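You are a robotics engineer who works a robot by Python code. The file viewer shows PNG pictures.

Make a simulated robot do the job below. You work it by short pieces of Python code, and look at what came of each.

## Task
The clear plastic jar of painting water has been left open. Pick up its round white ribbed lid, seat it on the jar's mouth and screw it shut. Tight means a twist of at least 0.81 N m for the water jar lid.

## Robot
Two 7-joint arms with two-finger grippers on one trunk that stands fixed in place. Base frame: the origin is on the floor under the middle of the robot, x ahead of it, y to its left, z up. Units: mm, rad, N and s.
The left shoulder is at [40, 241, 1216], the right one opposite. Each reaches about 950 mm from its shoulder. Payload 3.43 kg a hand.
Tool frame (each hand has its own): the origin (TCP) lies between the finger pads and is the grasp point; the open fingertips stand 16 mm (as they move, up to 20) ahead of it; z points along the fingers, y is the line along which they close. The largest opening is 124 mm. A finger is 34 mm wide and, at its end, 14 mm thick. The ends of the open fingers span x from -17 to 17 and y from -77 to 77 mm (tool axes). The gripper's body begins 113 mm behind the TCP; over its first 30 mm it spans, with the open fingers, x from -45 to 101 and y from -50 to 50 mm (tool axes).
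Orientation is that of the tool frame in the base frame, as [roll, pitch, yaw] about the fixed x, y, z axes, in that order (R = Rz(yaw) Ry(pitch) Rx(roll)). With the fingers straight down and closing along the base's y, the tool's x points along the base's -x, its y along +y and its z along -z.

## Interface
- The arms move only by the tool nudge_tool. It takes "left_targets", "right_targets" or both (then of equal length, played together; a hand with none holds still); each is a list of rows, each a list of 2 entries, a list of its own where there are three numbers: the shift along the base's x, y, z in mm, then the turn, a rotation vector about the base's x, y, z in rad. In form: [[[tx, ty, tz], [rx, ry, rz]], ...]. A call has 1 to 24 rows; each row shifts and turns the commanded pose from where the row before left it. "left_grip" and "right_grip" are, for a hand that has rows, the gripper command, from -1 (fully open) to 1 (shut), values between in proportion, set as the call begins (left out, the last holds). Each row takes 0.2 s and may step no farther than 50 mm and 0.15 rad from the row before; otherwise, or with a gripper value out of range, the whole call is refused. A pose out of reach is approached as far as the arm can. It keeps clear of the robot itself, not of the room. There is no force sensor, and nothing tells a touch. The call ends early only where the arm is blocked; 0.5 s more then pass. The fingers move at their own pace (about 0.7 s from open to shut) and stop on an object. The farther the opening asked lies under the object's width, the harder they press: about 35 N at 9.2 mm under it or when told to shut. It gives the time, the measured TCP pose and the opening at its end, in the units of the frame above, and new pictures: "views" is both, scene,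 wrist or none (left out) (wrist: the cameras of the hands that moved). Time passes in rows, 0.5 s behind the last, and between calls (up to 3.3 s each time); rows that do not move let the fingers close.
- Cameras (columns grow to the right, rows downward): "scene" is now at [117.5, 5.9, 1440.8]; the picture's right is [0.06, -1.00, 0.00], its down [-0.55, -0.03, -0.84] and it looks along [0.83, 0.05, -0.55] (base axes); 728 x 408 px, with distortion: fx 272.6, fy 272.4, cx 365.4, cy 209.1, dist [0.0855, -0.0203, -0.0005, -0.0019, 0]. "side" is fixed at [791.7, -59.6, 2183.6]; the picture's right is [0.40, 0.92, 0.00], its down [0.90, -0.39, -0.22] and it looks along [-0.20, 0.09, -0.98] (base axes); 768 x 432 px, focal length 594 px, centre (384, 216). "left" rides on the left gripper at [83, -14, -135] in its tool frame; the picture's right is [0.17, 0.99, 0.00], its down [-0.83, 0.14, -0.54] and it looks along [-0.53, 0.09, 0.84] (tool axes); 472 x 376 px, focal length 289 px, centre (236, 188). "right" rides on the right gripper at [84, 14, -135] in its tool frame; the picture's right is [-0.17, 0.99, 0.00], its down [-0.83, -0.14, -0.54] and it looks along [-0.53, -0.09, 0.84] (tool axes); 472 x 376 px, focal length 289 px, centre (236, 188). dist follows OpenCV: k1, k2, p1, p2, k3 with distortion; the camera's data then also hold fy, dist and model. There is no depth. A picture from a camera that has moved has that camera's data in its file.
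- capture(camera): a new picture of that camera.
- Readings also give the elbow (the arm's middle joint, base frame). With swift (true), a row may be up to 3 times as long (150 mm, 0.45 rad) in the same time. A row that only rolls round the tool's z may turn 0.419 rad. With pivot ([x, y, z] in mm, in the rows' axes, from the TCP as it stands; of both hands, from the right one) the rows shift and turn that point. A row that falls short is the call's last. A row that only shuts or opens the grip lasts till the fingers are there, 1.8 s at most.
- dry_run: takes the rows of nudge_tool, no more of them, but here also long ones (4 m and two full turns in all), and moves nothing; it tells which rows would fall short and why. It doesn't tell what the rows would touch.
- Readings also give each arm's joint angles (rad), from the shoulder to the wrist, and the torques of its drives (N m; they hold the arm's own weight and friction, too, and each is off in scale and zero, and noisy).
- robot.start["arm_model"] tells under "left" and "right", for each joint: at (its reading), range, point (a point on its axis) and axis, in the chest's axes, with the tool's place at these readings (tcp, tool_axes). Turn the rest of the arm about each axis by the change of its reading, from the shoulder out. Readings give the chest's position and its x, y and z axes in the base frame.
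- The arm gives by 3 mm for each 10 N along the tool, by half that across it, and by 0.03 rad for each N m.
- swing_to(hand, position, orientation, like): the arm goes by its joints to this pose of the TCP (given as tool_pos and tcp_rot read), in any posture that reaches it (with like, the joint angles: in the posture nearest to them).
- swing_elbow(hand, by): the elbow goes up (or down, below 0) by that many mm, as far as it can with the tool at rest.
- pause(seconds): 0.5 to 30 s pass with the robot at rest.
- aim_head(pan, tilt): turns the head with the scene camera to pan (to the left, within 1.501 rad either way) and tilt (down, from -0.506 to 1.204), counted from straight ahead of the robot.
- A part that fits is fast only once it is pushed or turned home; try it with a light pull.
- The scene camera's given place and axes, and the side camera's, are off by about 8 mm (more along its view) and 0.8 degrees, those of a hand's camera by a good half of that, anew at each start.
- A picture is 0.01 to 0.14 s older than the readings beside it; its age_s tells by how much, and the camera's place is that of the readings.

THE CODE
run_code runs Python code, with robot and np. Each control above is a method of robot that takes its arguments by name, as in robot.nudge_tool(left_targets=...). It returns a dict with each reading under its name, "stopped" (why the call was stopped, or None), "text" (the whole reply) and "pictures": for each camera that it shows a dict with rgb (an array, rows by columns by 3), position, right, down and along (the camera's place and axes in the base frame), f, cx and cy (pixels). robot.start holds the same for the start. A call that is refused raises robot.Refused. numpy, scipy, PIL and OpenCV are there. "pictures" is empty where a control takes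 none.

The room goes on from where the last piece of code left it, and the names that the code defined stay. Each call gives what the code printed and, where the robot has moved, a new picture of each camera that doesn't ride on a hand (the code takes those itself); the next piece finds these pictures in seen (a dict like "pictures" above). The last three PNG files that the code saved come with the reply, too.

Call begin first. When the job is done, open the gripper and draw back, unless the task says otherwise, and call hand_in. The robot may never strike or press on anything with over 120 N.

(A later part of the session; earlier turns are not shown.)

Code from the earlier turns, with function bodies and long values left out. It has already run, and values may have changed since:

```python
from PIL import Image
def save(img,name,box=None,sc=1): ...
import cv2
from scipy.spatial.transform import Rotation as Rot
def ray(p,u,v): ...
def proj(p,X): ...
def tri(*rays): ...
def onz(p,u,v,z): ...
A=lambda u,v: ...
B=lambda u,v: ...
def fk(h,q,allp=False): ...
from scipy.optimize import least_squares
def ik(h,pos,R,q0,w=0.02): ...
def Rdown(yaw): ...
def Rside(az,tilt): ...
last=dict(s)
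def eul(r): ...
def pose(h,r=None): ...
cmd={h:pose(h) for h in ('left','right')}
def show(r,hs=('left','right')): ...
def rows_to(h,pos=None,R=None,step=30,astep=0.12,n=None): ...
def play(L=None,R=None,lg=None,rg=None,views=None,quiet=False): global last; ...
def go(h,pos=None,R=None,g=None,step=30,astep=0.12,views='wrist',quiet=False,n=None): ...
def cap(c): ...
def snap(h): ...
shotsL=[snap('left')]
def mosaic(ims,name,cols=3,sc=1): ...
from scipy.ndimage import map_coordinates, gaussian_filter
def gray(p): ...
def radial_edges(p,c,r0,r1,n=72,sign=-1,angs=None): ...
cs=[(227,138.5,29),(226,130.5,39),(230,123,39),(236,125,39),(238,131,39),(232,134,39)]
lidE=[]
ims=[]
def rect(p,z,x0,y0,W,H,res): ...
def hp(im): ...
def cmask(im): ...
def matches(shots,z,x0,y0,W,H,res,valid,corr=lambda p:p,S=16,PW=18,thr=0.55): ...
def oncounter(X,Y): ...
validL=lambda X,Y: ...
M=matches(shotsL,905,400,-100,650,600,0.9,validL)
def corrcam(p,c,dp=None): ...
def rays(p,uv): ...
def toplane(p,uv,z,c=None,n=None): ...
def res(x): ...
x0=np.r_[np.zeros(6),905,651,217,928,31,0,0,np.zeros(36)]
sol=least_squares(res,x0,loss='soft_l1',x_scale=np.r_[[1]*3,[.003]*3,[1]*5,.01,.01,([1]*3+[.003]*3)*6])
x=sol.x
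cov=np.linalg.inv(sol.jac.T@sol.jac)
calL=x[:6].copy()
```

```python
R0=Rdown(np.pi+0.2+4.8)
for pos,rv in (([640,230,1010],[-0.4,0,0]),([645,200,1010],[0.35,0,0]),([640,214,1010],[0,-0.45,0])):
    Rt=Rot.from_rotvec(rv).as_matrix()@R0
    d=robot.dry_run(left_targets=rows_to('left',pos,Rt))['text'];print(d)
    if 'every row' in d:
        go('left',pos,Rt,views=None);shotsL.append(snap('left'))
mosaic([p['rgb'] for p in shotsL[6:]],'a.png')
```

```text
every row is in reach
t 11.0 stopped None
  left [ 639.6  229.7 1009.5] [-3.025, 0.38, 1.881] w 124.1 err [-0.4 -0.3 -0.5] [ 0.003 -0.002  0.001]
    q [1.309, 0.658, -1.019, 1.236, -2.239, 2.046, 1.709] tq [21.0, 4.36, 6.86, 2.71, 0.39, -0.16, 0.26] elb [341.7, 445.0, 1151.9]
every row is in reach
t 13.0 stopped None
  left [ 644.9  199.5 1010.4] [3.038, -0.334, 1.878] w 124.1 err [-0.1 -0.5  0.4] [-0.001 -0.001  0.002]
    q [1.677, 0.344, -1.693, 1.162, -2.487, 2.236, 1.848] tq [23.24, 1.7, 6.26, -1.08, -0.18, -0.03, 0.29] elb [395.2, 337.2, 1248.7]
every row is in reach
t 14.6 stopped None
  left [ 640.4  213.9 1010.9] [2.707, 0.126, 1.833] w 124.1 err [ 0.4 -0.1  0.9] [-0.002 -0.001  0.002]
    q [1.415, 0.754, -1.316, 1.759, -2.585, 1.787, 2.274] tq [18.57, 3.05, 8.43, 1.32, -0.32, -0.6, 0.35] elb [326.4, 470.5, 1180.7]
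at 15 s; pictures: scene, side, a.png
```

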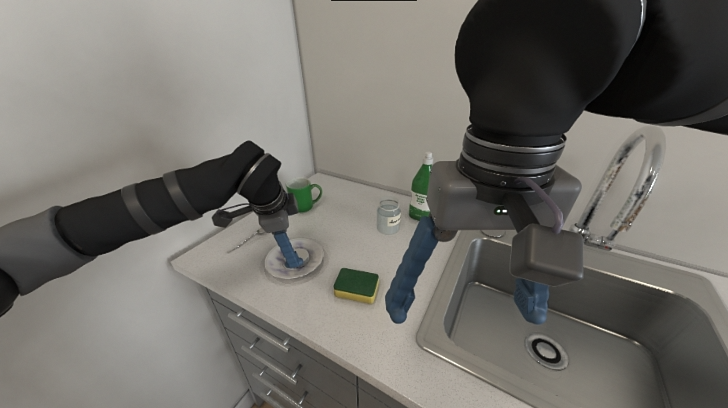

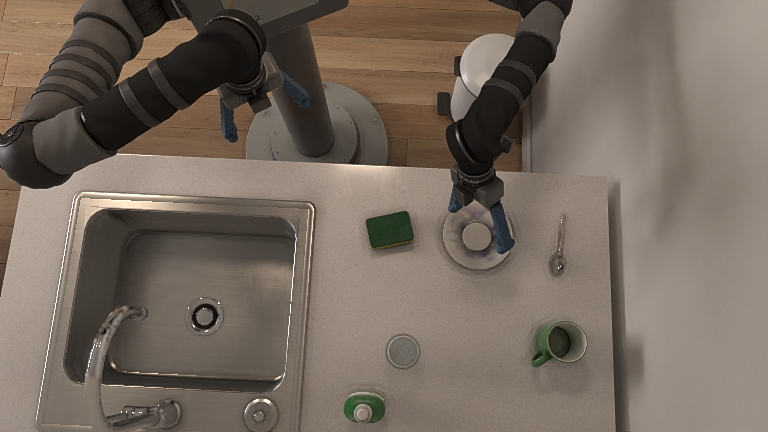

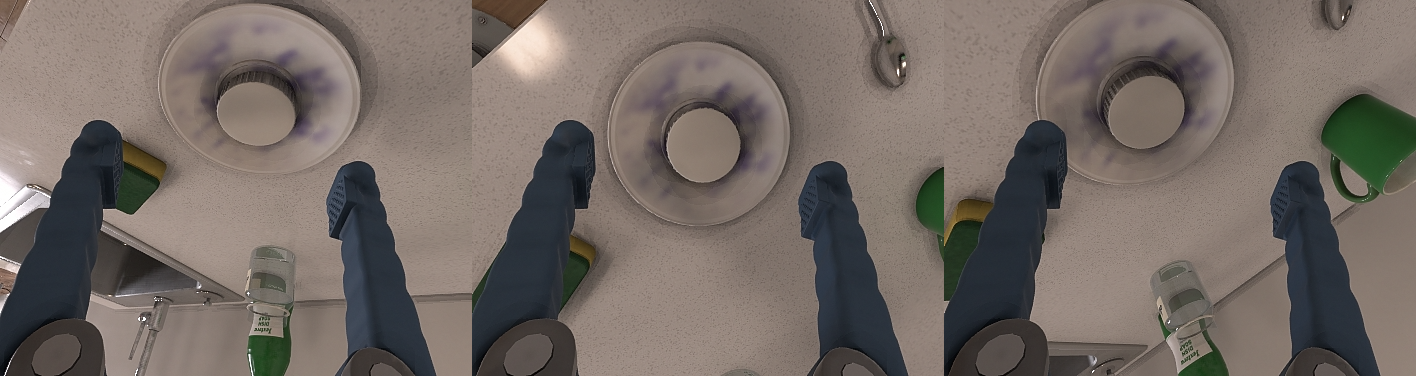

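```python
def circ(c,r,n=72,a0=0,a1=2*np.pi):
    a=np.linspace(a0,a1,n,endpoint=False);return np.array(c,float)+r*np.stack([np.cos(a),np.sin(a),0*a],1)
def circle_edges(p,c,r,dr=2.5,sign=-1,n=72,ch=None):
    g=gaussian_filter(gray(p) if ch is None else ch,0.6);out=[]
    for a in np.linspace(0,2*np.pi,n,endpoint=False):
        rr=np.arange(r-dr,r+dr,0.05);X=np.array(c)+np.outer(rr,[np.cos(a),np.sin(a),0]);uv=proj(p,X)
        v=map_coordinates(g,[uv[:,1],uv[:,0]],order=3);d=sign*np.gradient(v);i=d.argmax();out.append((*uv[i],d[i]*20))
    return np.array(out)
lidE=lidE[:6]+[circle_edges(corrcam(p,calL),x[7:10],x[10],3) for p in shotsL[6:]]
M=matches(shotsL,911,400,-100,650,600,0.9,validL,lambda p:corrcam(p,calL),S=10)
print(len(M))
N=len(shotsL)
x0=np.r_[x[:13],np.zeros(6*N)]
sol=least_squares(res,x0,loss='soft_l1',x_scale=np.r_[[1]*3,[.003]*3,[1]*5,.01,.01,([1]*3+[.003]*3)*N])
x=sol.x;print('cam',x[:3],x[3:6]*1000,'counter',x[6],'lid',x[7:13]);print((x[13:].reshape(-1,6)*[1,1,1,1e3,1e3,1e3]).round(2));print(np.median(abs(sol.fun)))
cov=np.linalg.inv(sol.jac.T@sol.jac);print(np.sqrt(np.diag(cov))[:13])
calL=x[:6].copy();ZC=x[6];LID=x[7:10].copy();LR=x[10]
def overlay(p,curves,box=None,sc=4):
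    im=p['rgb']
    if box is None: box=(0,0,im.shape[1],im.shape[0])
    im=np.array(Image.fromarray(im).crop(box).resize(((box[2]-box[0])*sc,(box[3]-box[1])*sc),Image.BICUBIC))
    cols=[(255,0,0),(0,255,0),(0,128,255),(255,255,0),(255,0,255),(0,255,255)]
    for k,X in enumerate(curves):
        for u,v in proj(p,X): cv2.circle(im,(int(round((u-box[0]+.5)*sc-.5)),int(round((v-box[1]+.5)*sc-.5))),1,cols[k%6],-1)
    return im
ims=[]
for k in (6,8):
    p=corrcam(shotsL[k],calL,x[13:].reshape(-1,6)[k]);u,v=proj(p,LID)[0].astype(int)
    ims.append(overlay(p,[circ(LID,LR),circ(LID-[0,0,15],LR+1),circ(LID-[0,0,18],LR+1)],(u-55,v-65,u+55,v+45),6))
mosaic(ims,'a.png',2)
```

```text
858
cam [3.649 0.666 6.78 ] [-6.491 -2.633  0.838] counter 913.7479952565274 lid [651.711 213.92  933.437  28.912  -0.     -0.   ]
[[ 0.67  0.09 -1.86  0.21  0.52 -1.56]
 [-0.21  0.05  1.    0.48 -0.73  2.45]
 [-0.11 -0.09 -0.94 -0.33 -1.43 -0.29]
 [ 0.24 -0.05  0.7   1.29 -1.38 -1.16]
 [-0.12 -0.01 -0.05  0.21  1.04 -0.02]
 [-0.03  0.47  0.29  0.06 -0.82 -1.63]
 [-0.02  0.09  0.13  2.49 -0.48  1.16]
 [-0.26 -0.04 -0.71 -2.46 -2.82  1.05]
 [ 0.2  -0.94  0.01  0.7   0.1   0.42]]
0.14426493575612653
[0.309 0.459 2.969 0.001 0.002 0.002 1.189 0.156 0.138 0.907 0.479 0.003 0.003]
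at 15 s; pictures: a.png
```

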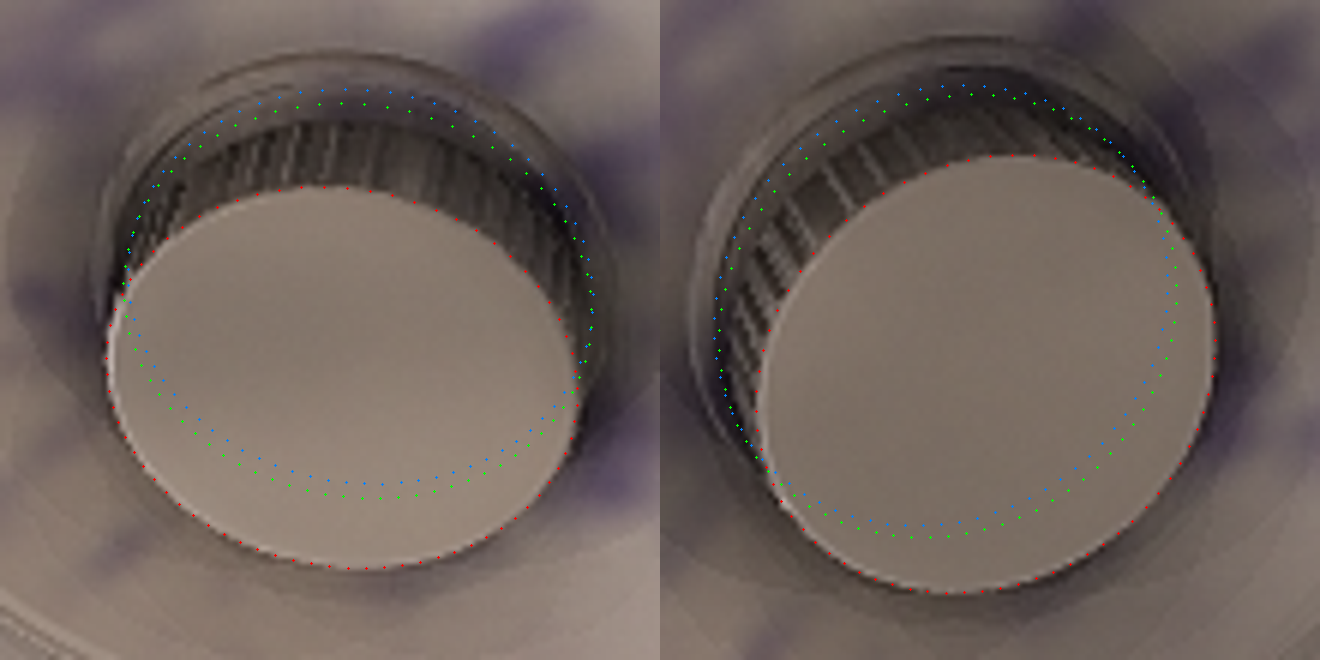

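```python
def circ_res(p,uv,c,r,n=np.array([0,0,1.])):
    X=toplane(p,uv,0,c,n);v=X-c;L=np.linalg.norm(v,axis=1);Y=c+v/L[:,None]*r
    t=np.cross(n/np.linalg.norm(n),v/L[:,None]);a=proj(p,Y);b=proj(p,Y+0.1*t)-a;b/=np.linalg.norm(b,axis=1)[:,None]
    e=uv[:,:2]-a;return e[:,0]*b[:,1]-e[:,1]*b[:,0]
def res(x):
    c=x[:6];zc=x[6];lc=x[7:10];lr=x[10];n=np.array([x[11],x[12],1]);dp=x[13:].reshape(-1,6)
    cp=[corrcam(p,c,d) for p,d in zip(shotsL,dp)];out=[]
    Xa=np.zeros((len(M),3));E=np.zeros((len(M),2))
    for k,p in enumerate(cp):
        m=M[:,0]==k
        if m.any(): Xa[m]=toplane(p,M[m,2:4],zc)
    for k,p in enumerate(cp):
        m=M[:,1]==k
        if m.any(): E[m]=proj(p,Xa[m])-M[m,4:6]
        out.append(circ_res(p,lidE[k],lc,lr,n)/0.5)
    out.append((E/0.4).ravel())
    out+= [c[:3]/3,c[3:]/0.008,(dp[:,:3]/0.3).ravel(),(dp[:,3:]/0.0015).ravel()]
    return np.concatenate(out)
sol=least_squares(res,x,loss='soft_l1',x_scale=np.r_[[1]*3,[.003]*3,[1]*5,.01,.01,([1]*3+[.003]*3)*N])
x=sol.x;print('cam',x[:3],x[3:6]*1000,'counter',x[6],'lid',x[7:13]);print((x[13:].reshape(-1,6)*[1,1,1,1e3,1e3,1e3]).round(2));print(np.median(abs(sol.fun)))
cov=np.linalg.inv(sol.jac.T@sol.jac);print(np.sqrt(np.diag(cov))[:13])
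calL=x[:6].copy();ZC=x[6];LID=x[7:10].copy();LR=x[10];dpL=x[13:].reshape(-1,6).copy()
ims=[]
for k in (6,8):
    p=corrcam(shotsL[k],calL,dpL[k]);u,v=proj(p,LID)[0].astype(int)
    ims.append(overlay(p,[circ(LID,LR),circ(LID-[0,0,12],LR+.5),circ(LID-[0,0,14],LR+.5)],(u-55,v-65,u+55,v+45),6))
mosaic(ims,'a.png',2)
ims=[]
for k,b in ((6,(220,235,320,335)),(8,(190,250,290,350))):
    p=corrcam(shotsL[k],calL,dpL[k])
    ims.append(overlay(p,[circ([810,-30,1003],27),circ([810,-30,ZC],32)],b,6))
mosaic(ims,'b.png',2)
```

```text
cam [3.756 1.203 0.628] [-6.645 -2.591  0.726] counter 911.4759696715721 lid [651.905 213.796 931.826  29.917  -0.001  -0.   ]
[[-0.15  0.06 -0.23 -0.16  0.27 -1.62]
 [-0.06  0.13  0.69  0.21 -0.85  2.38]
 [-0.01 -0.   -1.19 -0.55 -1.74 -0.33]
 [ 0.37  0.01  0.47  0.83 -1.23 -1.1 ]
 [-0.04 -0.03 -0.25  0.2   0.46  0.04]
 [ 0.14  0.44  0.02  0.01 -0.94 -1.64]
 [-0.2   0.13  0.31  2.48 -0.53  1.12]
 [-0.24 -0.34 -0.58 -2.4  -2.68  1.  ]
 [ 0.39 -1.1   0.2   0.48 -0.15  0.37]]
0.12793979854297532
[0.309 0.441 1.31  0.001 0.002 0.002 0.888 0.145 0.138 0.812 0.199 0.003 0.003]
at 15 s; pictures: a.png, b.png
```

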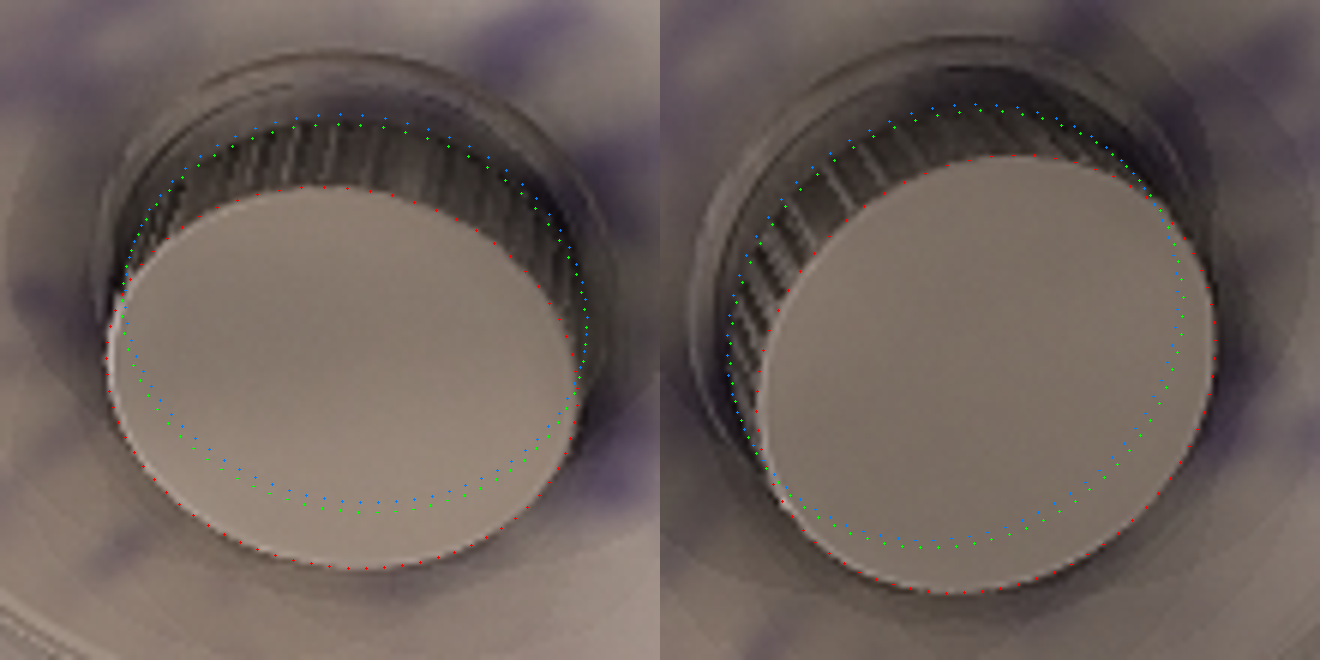

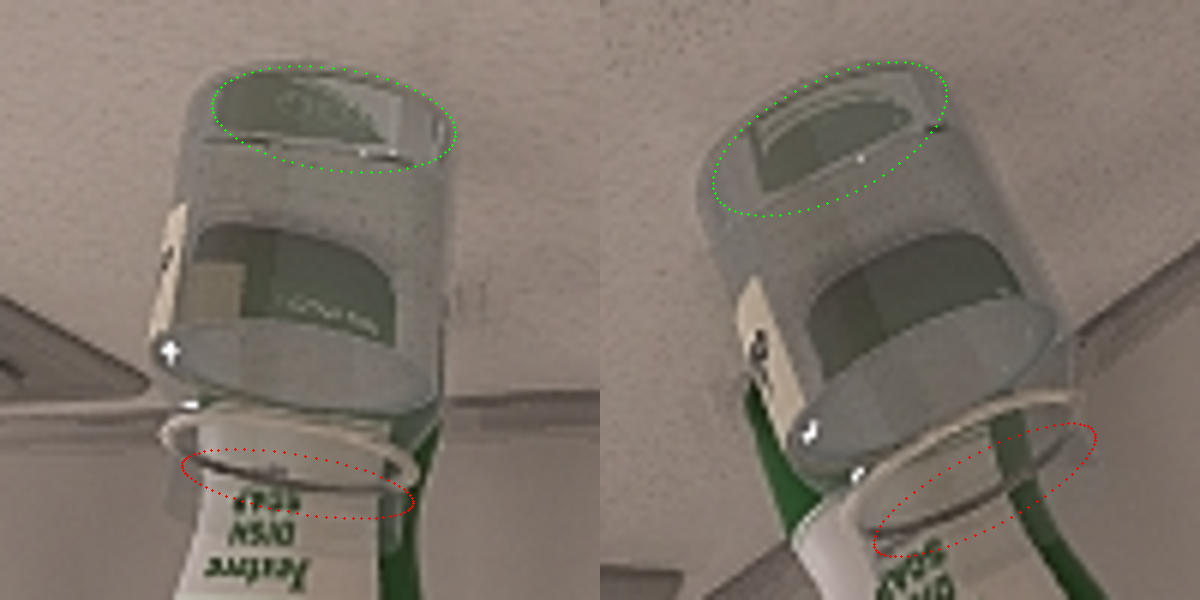

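```python
p6=corrcam(shotsL[6],calL,dpL[6]);p8=corrcam(shotsL[8],calL,dpL[8])
ra=ray(p6,220+289/6-.5,235+452/6-.5);rb=ray(p8,190+(966-600)/6-.5,250+468/6-.5)
print(tri(ra,rb,B(292,726)),tri(ra,rb,A(677,260)),tri(ra,rb))
qR=np.array(last['right_joint angles'])
tp=np.array([520,-150,1130.]);tR=Rside(0.4,0.35)
q,e,pts=ik('right',tp,tR,np.array([1.3,0.7,-1.6,2.0,0.1,-1.0,-1.3]));print(q,e,pts[3])
for a in np.linspace(0,1,9):
    T,RT,pts,_=fk('right',qR+(q-qR)*a,True);print(T.round(),pts[3].round(),pts[5].round(),(T+RT@[90,14,-135]).round())
qT=q
```

```text
(array([809.4, -30.1, 996.3]), [2.0, 1.7, 3.5]) (array([ 804.6,  -24. , 1000.3]), [2.4, 2.1, 4.2]) (array([807.6, -30.6, 996.5]), [0.5, 0.5])
[ 0.44  -0.044  0.024  2.503  1.155 -2.204 -2.485] 10.732916146029924 [ 224.296 -225.73   896.8  ]
[ 327.  -94. 1180.] [ 333. -419. 1347.] [ 328.  -94. 1425.] [ 237.  -86. 1315.]
[ 252.   20. 1194.] [ 364. -395. 1297.] [ 318.  -82. 1406.] [ 204.  -70. 1321.]
[ 168.   89. 1291.] [ 384. -370. 1238.] [ 310.  -82. 1392.] [ 175.  -62. 1352.]
[ 153.   88. 1435.] [ 390. -346. 1175.] [ 308.  -93. 1378.] [ 170.  -72. 1405.]
[ 238.   35. 1543.] [ 383. -321. 1110.] [ 312. -113. 1362.] [ 207. -101. 1458.]
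[ 381.  -30. 1548.] [ 362. -297. 1047.] [ 318. -141. 1339.] [ 282. -138. 1477.]
[ 503.  -79. 1448.] [ 328. -273.  988.] [ 326. -173. 1307.] [ 367. -169. 1444.]
[ 553. -114. 1290.] [ 281. -249.  937.] [ 328. -208. 1265.] [ 429. -189. 1364.]
[ 531. -150. 1130.] [ 224. -226.  897.] [ 321. -242. 1216.] [ 450. -201. 1262.]
at 15 s; pictures: none, as the robot has not moved
```

```python
for tp,tR in (([640,-100,1080.],Rside(0.4,0.35)),([660,-100,1060.],Rside(0.45,0.35)),([620,-80,1080.],Rside(0.6,0.4))):
    q,e,pts=ik('right',np.array(tp),tR,np.array([1.3,0.6,-1.6,1.9,0.1,-1.0,-1.3]));print(tp,q,e,pts[3])
    for a in np.linspace(0,1,9):
        T,RT,pts,_=fk('right',qR+(q-qR)*a,True);print('  ',T.round(),pts[3].round(),pts[5].round(),(T+RT@[90,14,-135]).round())
r=go('left',[600,260,1100],Rdown(np.pi+0.2+4.8),views=None)
```

```text
[640, -100, 1080.0] [ 1.518  0.858 -1.662  2.13   0.557 -1.041 -1.461] 0.0001011494948194579 [ 302.87  -497.615 1197.897]
   [ 327.  -94. 1180.] [ 333. -419. 1347.] [ 328.  -94. 1425.] [ 237.  -86. 1315.]
   [ 309.  -41. 1165.] [ 335. -429. 1327.] [ 351. -103. 1398.] [ 243.  -74. 1310.]
   [ 292.   15. 1177.] [ 335. -440. 1307.] [ 372. -113. 1369.] [ 251.  -57. 1317.]
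   [ 298.   65. 1212.] [ 334. -450. 1288.] [ 390. -124. 1338.] [ 274.  -40. 1334.]
   [ 345.   95. 1252.] [ 331. -460. 1268.] [ 405. -136. 1306.] [ 319.  -31. 1351.]
   [ 427.   96. 1270.] [ 326. -470. 1250.] [ 416. -149. 1271.] [ 383.  -36. 1354.]
   [ 524.   61. 1245.] [ 320. -479. 1231.] [ 424. -162. 1236.] [ 455.  -59. 1330.]
   [ 604.   -7. 1176.] [ 312. -489. 1214.] [ 428. -175. 1200.] [ 518.  -99. 1280.]
   [ 640. -100. 1080.] [ 303. -498. 1198.] [ 428. -190. 1164.] [ 557. -150. 1211.]
[660, -100, 1060.0] [ 1.518  0.848 -1.713  2.038  0.473 -0.877 -1.504] 9.377158197715637e-05 [ 305.011 -495.277 1196.055]
   [ 327.  -94. 1180.] [ 333. -419. 1347.] [ 328.  -94. 1425.] [ 237.  -86. 1315.]
   [ 313.  -44. 1164.] [ 335. -429. 1327.] [ 355. -103. 1398.] [ 247.  -74. 1310.]
   [ 300.   10. 1172.] [ 336. -439. 1307.] [ 380. -113. 1368.] [ 260.  -57. 1315.]
   [ 311.   58. 1201.] [ 335. -449. 1287.] [ 402. -125. 1335.] [ 287.  -41. 1328.]
   [ 358.   90. 1234.] [ 332. -458. 1268.] [ 420. -138. 1300.] [ 334.  -31. 1340.]
   [ 440.   93. 1247.] [ 327. -468. 1249.] [ 435. -152. 1263.] [ 399.  -36. 1339.]
   [ 536.   60. 1223.] [ 321. -477. 1230.] [ 445. -167. 1224.] [ 472.  -59. 1314.]
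   [ 619.   -7. 1156.] [ 314. -486. 1213.] [ 451. -183. 1185.] [ 538. -100. 1262.]
   [ 660. -100. 1060.] [ 305. -495. 1196.] [ 453. -200. 1144.] [ 580. -154. 1191.]
[620, -80, 1080.0] [ 1.666  0.888 -1.803  2.121  0.611 -0.75  -1.642] 0.00016663803764372314 [ 294.472 -505.922 1231.574]
   [ 327.  -94. 1180.] [ 333. -419. 1347.] [ 328.  -94. 1425.] [ 237.  -86. 1315.]
   [ 306.  -51. 1164.] [ 333. -431. 1332.] [ 351. -104. 1399.] [ 241.  -79. 1311.]
   [ 286.   -2. 1172.] [ 331. -442. 1317.] [ 372. -115. 1371.] [ 250.  -65. 1317.]
   [ 288.   44. 1200.] [ 328. -453. 1301.] [ 391. -128. 1342.] [ 271.  -51. 1331.]
   [ 327.   78. 1234.] [ 323. -464. 1287.] [ 406. -141. 1311.] [ 311.  -40. 1345.]
   [ 401.   86. 1251.] [ 318. -475. 1272.] [ 418. -156. 1278.] [ 371.  -41. 1348.]
   [ 493.   63. 1232.] [ 311. -486. 1258.] [ 427. -173. 1244.] [ 442.  -58. 1328.]
   [ 576.    5. 1171.] [ 303. -496. 1244.] [ 432. -190. 1210.] [ 508.  -92. 1283.]
   [ 620.  -80. 1080.] [ 294. -506. 1232.] [ 434. -207. 1175.] [ 554. -142. 1215.]
t 15.9 stopped None
  left [ 600.8  258.8 1097.9] [-3.137, 0.002, 1.86] w 124.1 err [ 0.8 -1.2 -2.1] [-0.003  0.004  0.002]
    q [1.733, 0.693, -1.47, 1.4, -2.283, 2.248, 1.778] tq [20.6, 0.17, 7.28, -0.39, -0.04, -0.05, 0.29] elb [342.2, 451.4, 1266.7]
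at 16 s; pictures: scene, side
```

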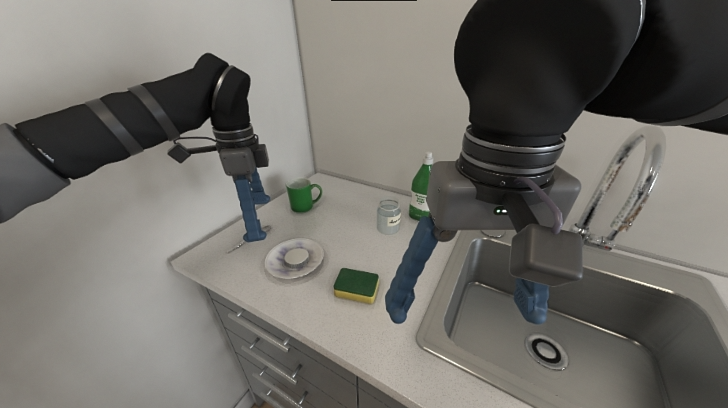

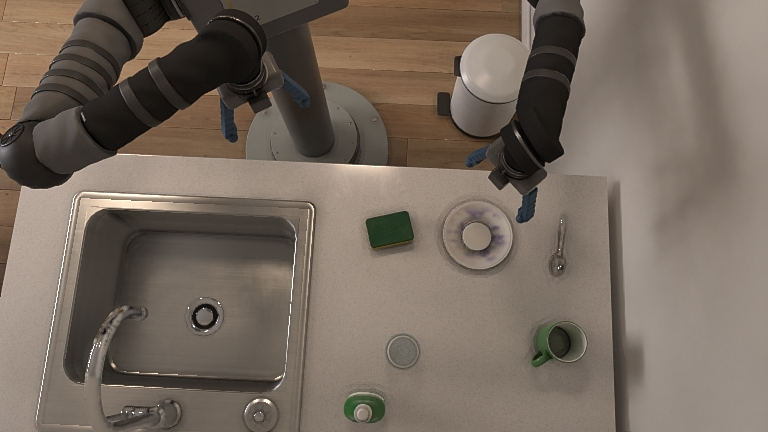

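```python
def swing(h,pos,R,like):
    global last
    r=robot.swing_to(hand=h,position=list(map(float,pos)),orientation=Rot.from_matrix(R).as_euler('xyz').tolist(),like=list(map(float,like)))
    last=r;cmd[h]=(np.array(pos,float),R);show(r,[h]);return r
tp=np.array([660,-100,1060.]);tR=Rside(0.45,0.35)
q,e,pts=ik('right',tp,tR,np.array([1.3,0.6,-1.6,1.9,0.1,-1.0,-1.3]))
r=swing('right',tp,tR,q)
shotsR=[snap('right')];save(shotsR[-1]['rgb'],'a.png',sc=2)
```

```text
t 20.5 stopped None
  right [ 659.8 -100.6 1060.9] [3.135, -1.219, 0.456] w 124.5 err [-0.2 -0.6  0.9] [-0.003  0.001 -0.   ]
    q [1.499, 0.848, -1.691, 2.037, 0.483, -0.885, -1.522] tq [19.06, -0.61, 8.93, 0.86, -0.73, 0.0, 0.14] elb [302.9, -492.0, 1191.5]
at 20 s; pictures: scene, side, a.png
```

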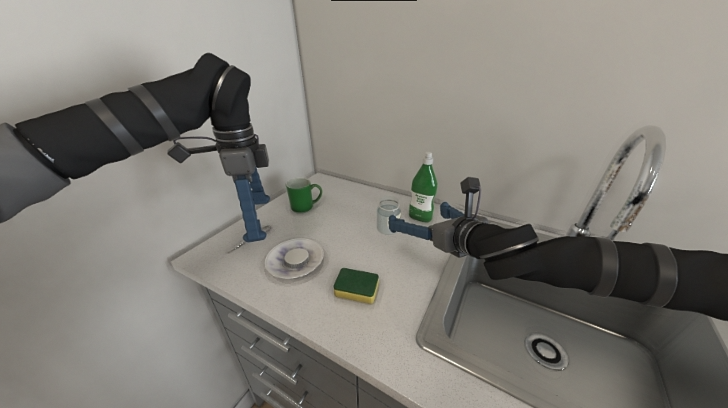

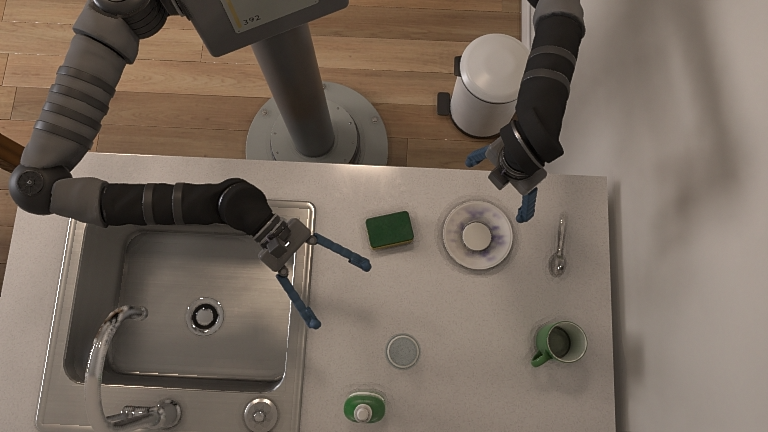

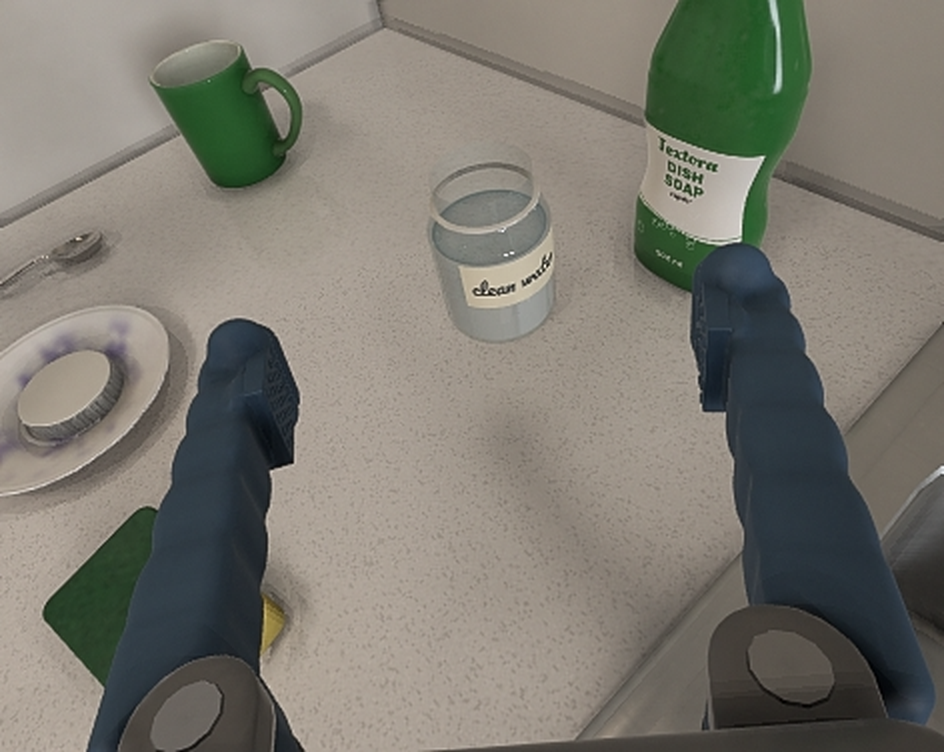

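```python
def roll(R,a): return R@Rot.from_rotvec([0,0,a]).as_matrix()
for pos,Rt in (([720,-20,1060],Rside(0.1,0.6)),([730,-70,1060],roll(Rside(0.6,0.5),0.35)),([690,-100,1020],roll(Rside(0.8,0.2),-0.2)),([715,-62,1000],Rside(0.35,0.3))):
    d=robot.dry_run(right_targets=rows_to('right',pos,Rt))['text'];print(d)
    if 'every row' in d:
        go('right',pos,Rt,views=None);shotsR.append(snap('right'))
mosaic([p['rgb'] for p in shotsR],'a.png')
```

```text
every row is in reach
t 21.9 stopped None
  right [ 719.   -21.  1060.2] [3.14, -0.967, 0.103] w 124.5 err [-1.  -1.   0.2] [-0.001  0.004  0.002]
    q [1.607, 0.38, -1.665, 1.656, 1.049, -1.419, -1.328] tq [23.12, -0.97, 9.6, -0.59, -0.9, -0.2, 0.17] elb [391.9, -348.7, 1224.5]
every row is in reach
t 23.4 stopped None
  right [ 729.6  -69.1 1059.7] [-2.588, -0.968, -0.05] w 124.5 err [-0.4  0.9 -0.3] [-0.004  0.001 -0.005]
    q [1.531, 0.686, -1.618, 1.669, 1.04, -0.661, -1.847] tq [23.33, -0.23, 9.56, -0.48, -0.38, 0.66, 0.04] elb [343.8, -449.9, 1203.3]
every row is in reach
t 25.1 stopped None
  right [ 690.3 -100.2 1021. ] [2.355, -1.286, 1.607] w 124.5 err [ 0.3 -0.2  1. ] [-0.003 -0.003  0.001]
    q [1.23, 0.867, -1.51, 1.714, 0.305, -0.082, -2.278] tq [19.38, 2.85, 9.86, 1.9, -0.3, 0.7, 0.04] elb [286.8, -501.0, 1128.7]
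every row is in reach
t 26.7 stopped None
  right [715.1 -62.3 999.8] [-3.136, -1.269, 0.347] w 124.5 err [ 0.1 -0.3 -0.2] [0.001 0.002 0.002]
    q [0.953, 0.581, -1.152, 1.787, 0.339, -0.97, -1.82] tq [19.9, 0.71, 8.78, 3.45, -0.69, 0.34, 0.19] elb [309.7, -416.7, 1037.7]
at 27 s; pictures: scene, side, a.png
```

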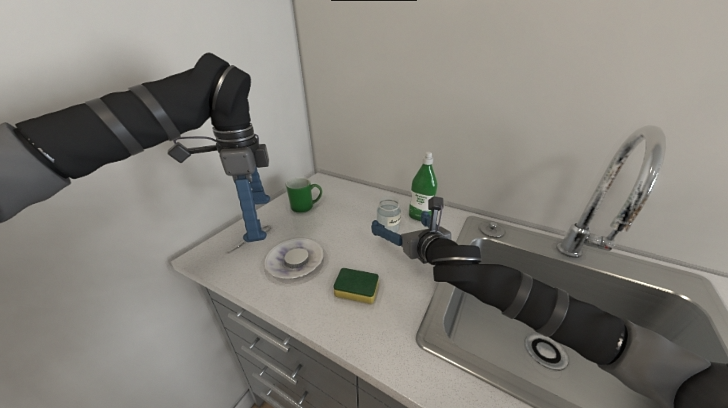

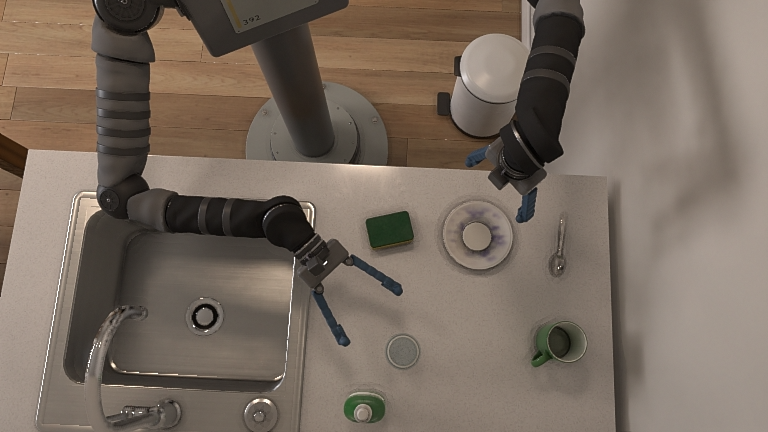

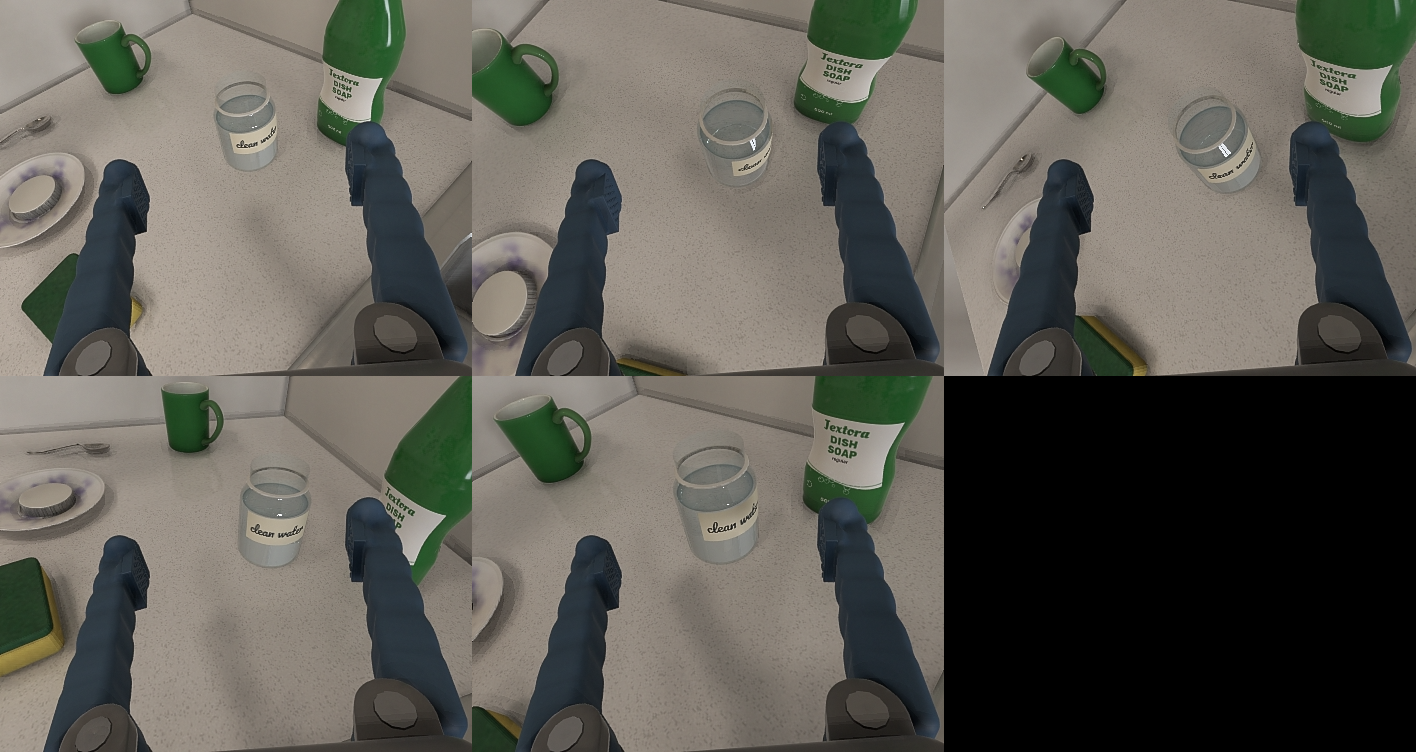

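```python
last=robot.swing_elbow(hand='right',by=130);show(last,['right'])
shotsR.append(snap('right'))
validR=lambda X,Y:(np.hypot(X-650,Y-217)>110)&oncounter(X,Y)&(Y<370)&(np.hypot(X-830,Y+25)>75)&(X<930)&(Y>-75-(X-443)*0.454+15)
MR=matches(shotsR,ZC,500,-250,520,650,0.9,validR,S=16)
print(len(MR))
NR=len(shotsR)
lidER={}
for k in (0,3):
    lidER[k]=None
def resR(x):
    c=x[:6];zc=x[6];dp=x[7:].reshape(-1,6)
    cp=[corrcam(p,c,d) for p,d in zip(shotsR,dp)];out=[]
    Xa=np.zeros((len(MR),3));E=np.zeros((len(MR),2))
    for k,p in enumerate(cp):
        m=MR[:,0]==k
        if m.any(): Xa[m]=toplane(p,MR[m,2:4],zc)
    for k,p in enumerate(cp):
        m=MR[:,1]==k
        if m.any(): E[m]=proj(p,Xa[m])-MR[m,4:6]
    out.append((E/0.4).ravel())
    out+= [[(zc-ZC)/1.0],c[:3]/3,c[3:]/0.008,(dp[:,:3]/0.4).ravel(),(dp[:,3:]/0.0015).ravel()]
    return np.concatenate(out)
sol=least_squares(resR,np.r_[np.zeros(6),ZC,np.zeros(6*NR)],loss='soft_l1',x_scale=np.r_[[1]*3,[.003]*3,1,([1]*3+[.003]*3)*NR])
xr=sol.x;print('cam',xr[:3],xr[3:6]*1000,'counter',xr[6]);print((xr[7:].reshape(-1,6)*[1,1,1,1e3,1e3,1e3]).round(2));print(np.median(abs(sol.fun)))
cov=np.linalg.inv(sol.jac.T@sol.jac);print(np.sqrt(np.diag(cov))[:7])
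calR=xr[:6].copy();dpR=xr[7:].reshape(-1,6).copy()
J=np.array([807.6,-30.6,996.5])
ims=[]
for k in (1,3,4):
    p=corrcam(shotsR[k],calR,dpR[k]);u,v=proj(p,J)[0].astype(int)
    ims.append(overlay(p,[circ(J,29),circ([*J[:2],ZC],34)],(u-55,v-50,u+55,v+110),5))
mosaic(ims,'a.png',3)
ims=[]
for k in (0,3):
    p=corrcam(shotsR[k],calR,dpR[k]);u,v=proj(p,LID)[0].astype(int)
    ims.append(overlay(p,[circ(LID,LR),circ(LID-[0,0,13],LR+.5)],(u-55,v-45,u+55,v+45),6))
mosaic(ims,'b.png',2)
```

```text
t 28.2 stopped None
  right [ 715.1  -62.2 1000. ] [-3.136, -1.272, 0.346] w 124.5 err [ 0.1 -0.2 -0. ] [ 0.002 -0.001  0.001]
    q [1.417, 0.623, -1.772, 1.787, 0.239, -0.955, -1.246] tq [21.27, -0.29, 9.28, 1.51, -0.8, -0.14, 0.11] elb [355.0, -430.1, 1161.0]
890
cam [-1.473  1.771 -3.359] [-2.227 -4.274 -3.877] counter 909.847102017231
[[-0.49  1.49 -0.76  0.6   0.46  0.45]
 [ 0.44 -1.05  0.13 -0.8   0.04  0.44]
 [-0.2   0.35  0.01 -0.91 -0.7  -0.52]
 [ 0.36 -0.95  0.2  -0.34  0.18 -1.5 ]
 [ 0.5   0.21  0.52  0.36 -1.47  1.54]
 [-2.18 -0.1  -0.14  1.09  1.43 -0.04]]
0.09214125888199476
[1.184 1.214 2.952 0.001 0.002 0.003 1.38 ]
at 28 s; pictures: scene, side, a.png, b.png
```

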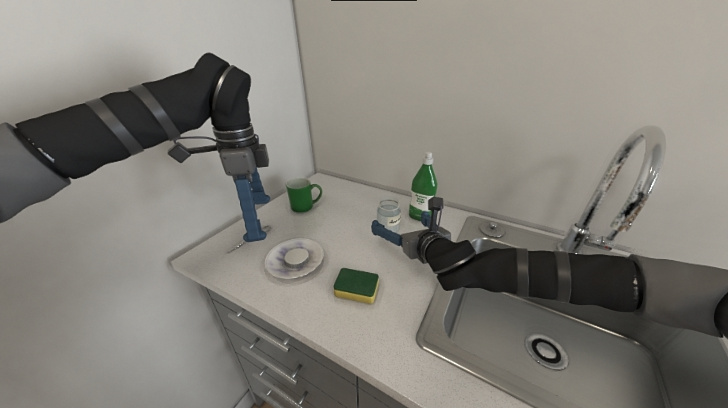

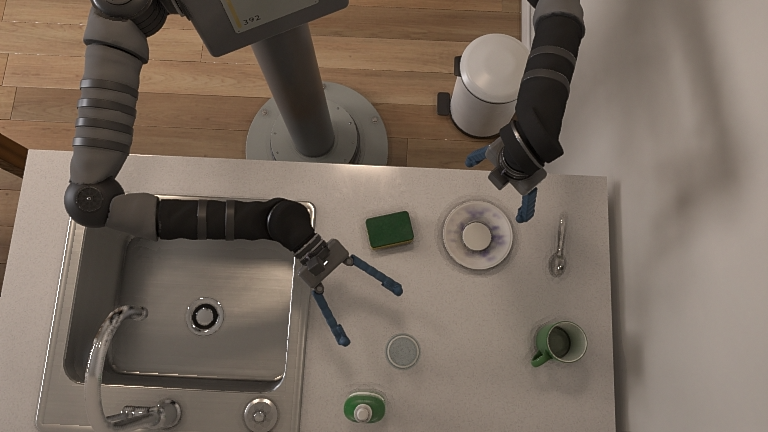

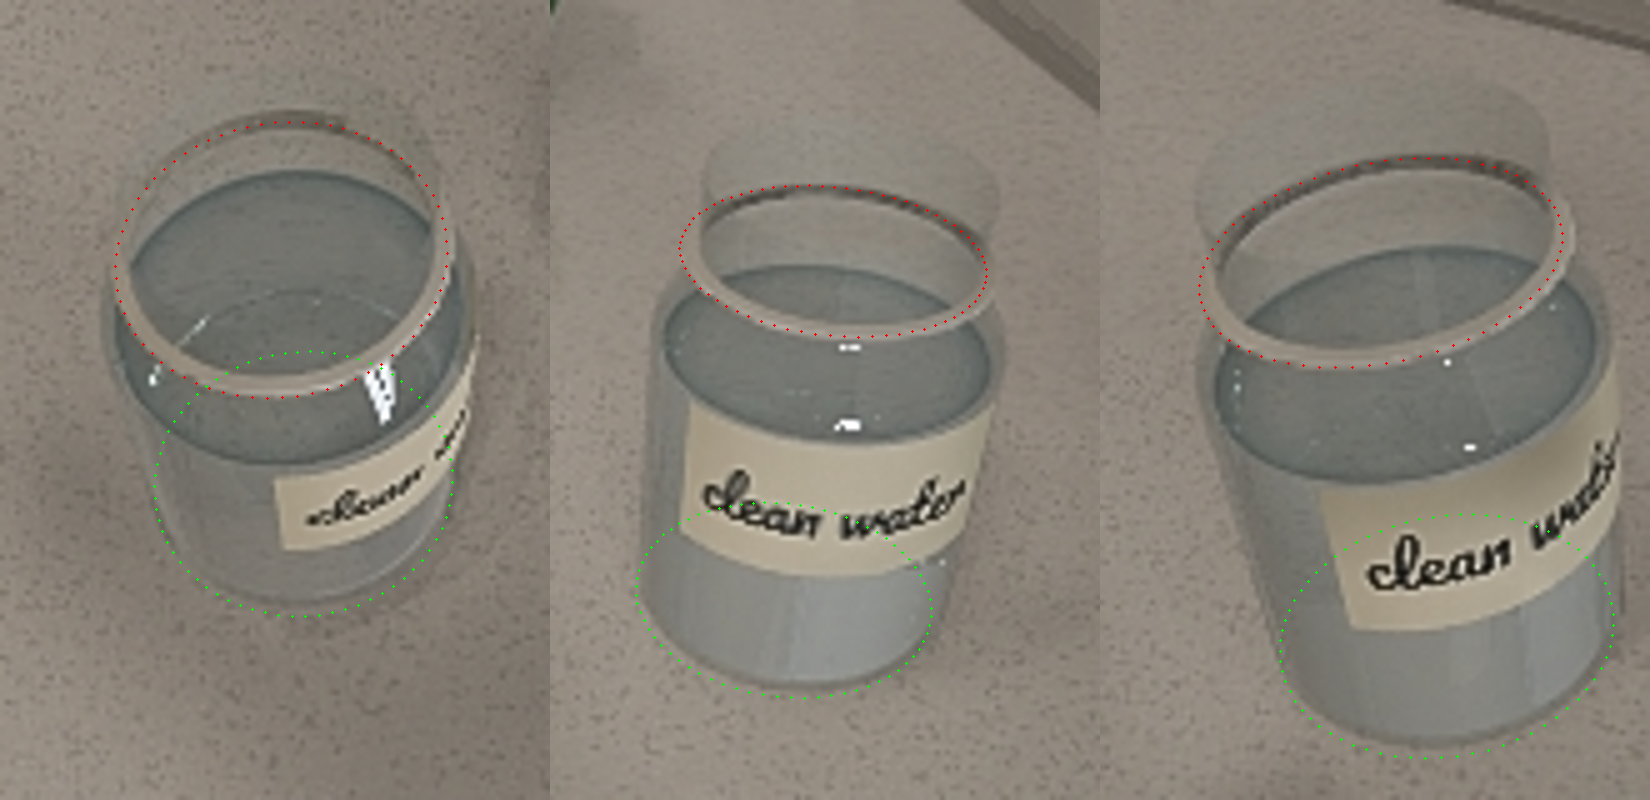

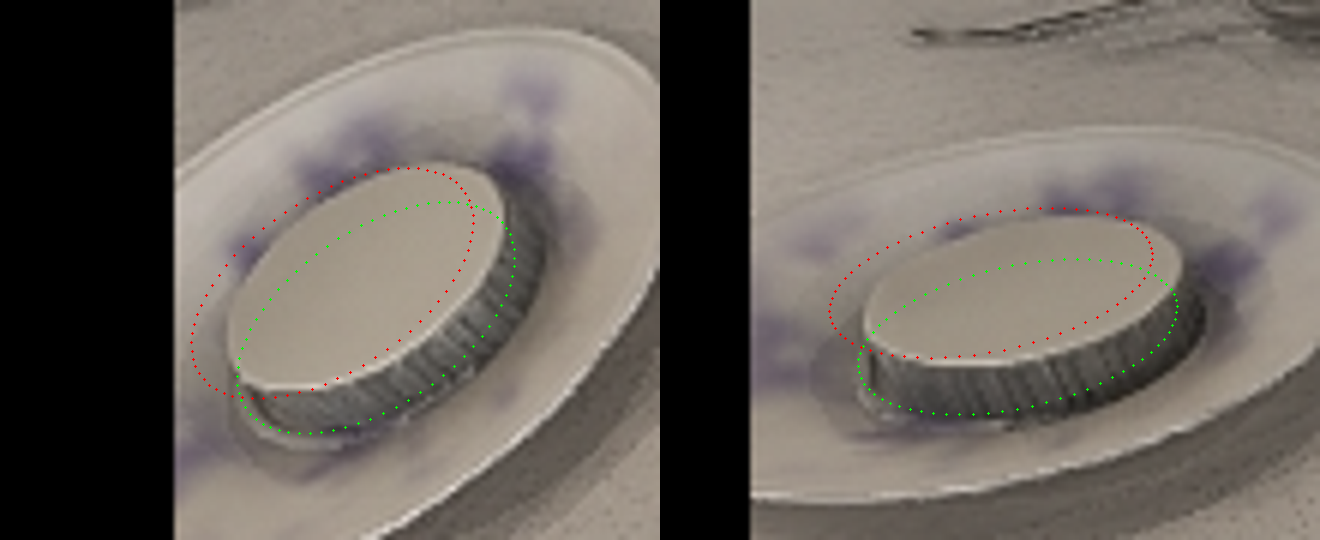

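```python
p=corrcam(shotsR[0],calR,dpR[0])
print('bottle base',toplane(p,np.array([[318,128],[325,138],[335,143],[346,145]],float),ZC+3).round())
p=corrcam(shotsR[1],calR,dpR[1])
print('bottle base',toplane(p,np.array([[323,103],[330,114],[342,121],[355,124],[380,120],[390,110]],float),ZC+3).round())
J=np.array([808.3,-31.8,996.5])
az=0.25;Rg=Rside(az,0.3);G=np.array([J[0],J[1],951.])
for w in (124,100):
    print(w,[(G+Rg@[0,sg*(w/2+15),20]).round() for sg in (1,-1)])
pre=G-Rg[:,2]*75
print(pre)
r=go('right',pre,Rg,g=-0.6)
p=corrcam(snap('right'),calR)
Image.fromarray(overlay(p,[circ(J,30),circ([*J[:2],ZC],34),circ([*J[:2],1009.5],28)],None,2)).save('a.png')
```

```text
bottle base [[ 869. -105.  914.]
 [ 853. -117.  914.]
 [ 847. -131.  914.]
 [ 847. -144.  914.]]
bottle base [[ 880. -102.  914.]
 [ 864. -109.  914.]
 [ 853. -121.  914.]
 [ 847. -135.  914.]
 [ 851. -162.  914.]
 [ 863. -175.  914.]]
124 [array([ 846., -102.,  945.]), array([808.,  48., 945.])]
100 [array([843., -90., 945.]), array([811.,  36., 945.])]
[738.877 -49.527 973.164]
t 29.2 stopped None
  right [737.4 -48.9 972.7] [-3.13, -1.269, 0.242] w 98.8 err [-1.5  0.6 -0.5] [0.003 0.003 0.003]
    q [1.353, 0.513, -1.744, 1.662, 0.244, -1.054, -1.19] tq [21.77, -1.24, 8.49, 0.87, -0.97, -0.36, 0.1] elb [365.3, -393.5, 1140.2]
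at 29 s; pictures: scene, side, a.png
```

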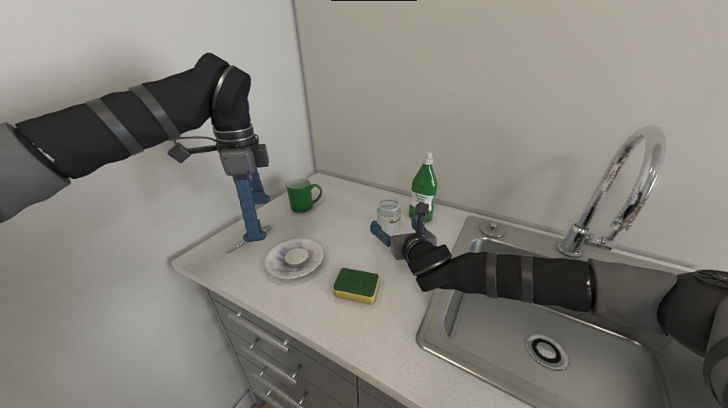

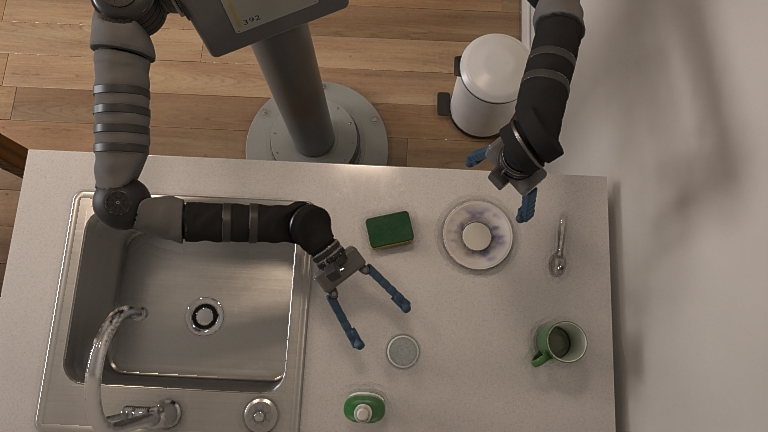

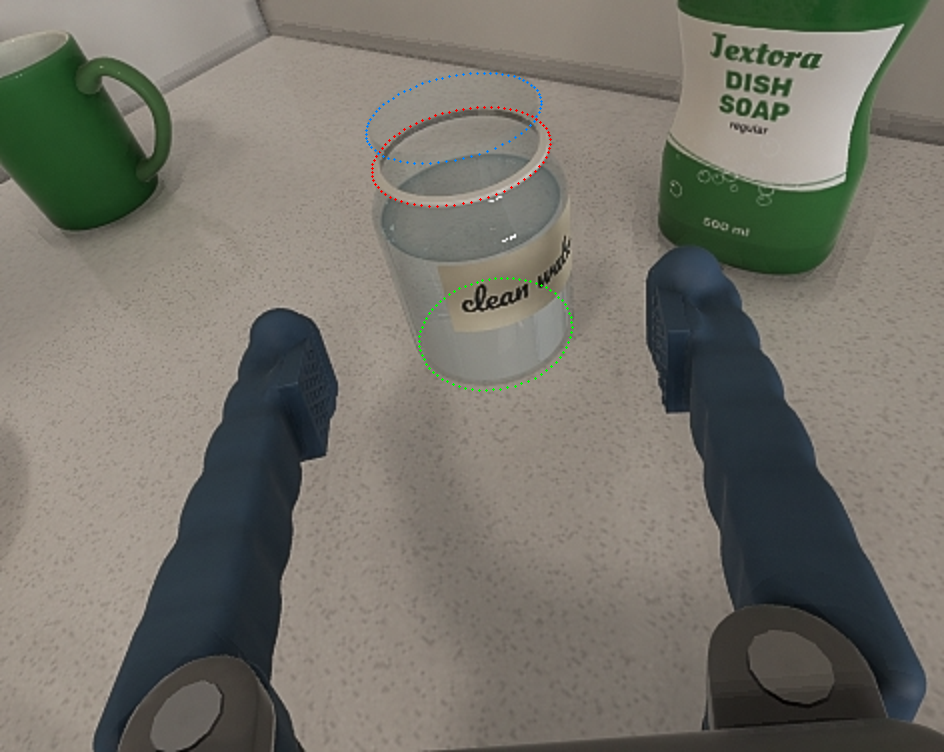

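```python
r=go('right',G,Rg,step=12)
pr=snap('right');p=corrcam(pr,calR)
Image.fromarray(overlay(p,[circ(J,30),circ([*J[:2],ZC],34),circ([*J[:2],1009.5],28),circ([*J[:2],951],34.5),np.array([pose('right')[0]+Rg@[0,y,0] for y in np.arange(-50,51,5)])],None,2)).save('a.png')
save(cap('side')['rgb'],'b.png',(300,250,460,432),5)
```

```text
t 31.2 stopped None
  right [808.  -31.9 950.7] [-3.132, -1.27, 0.244] w 98.8 err [-0.3 -0.1 -0.3] [0.003 0.002 0.003]
    q [1.342, 0.351, -1.756, 1.302, 0.176, -0.819, -1.23] tq [25.08, -0.93, 8.26, 0.41, -0.85, -0.15, 0.14] elb [385.0, -339.2, 1129.5]
at 31 s; pictures: scene, side, a.png, b.png
```

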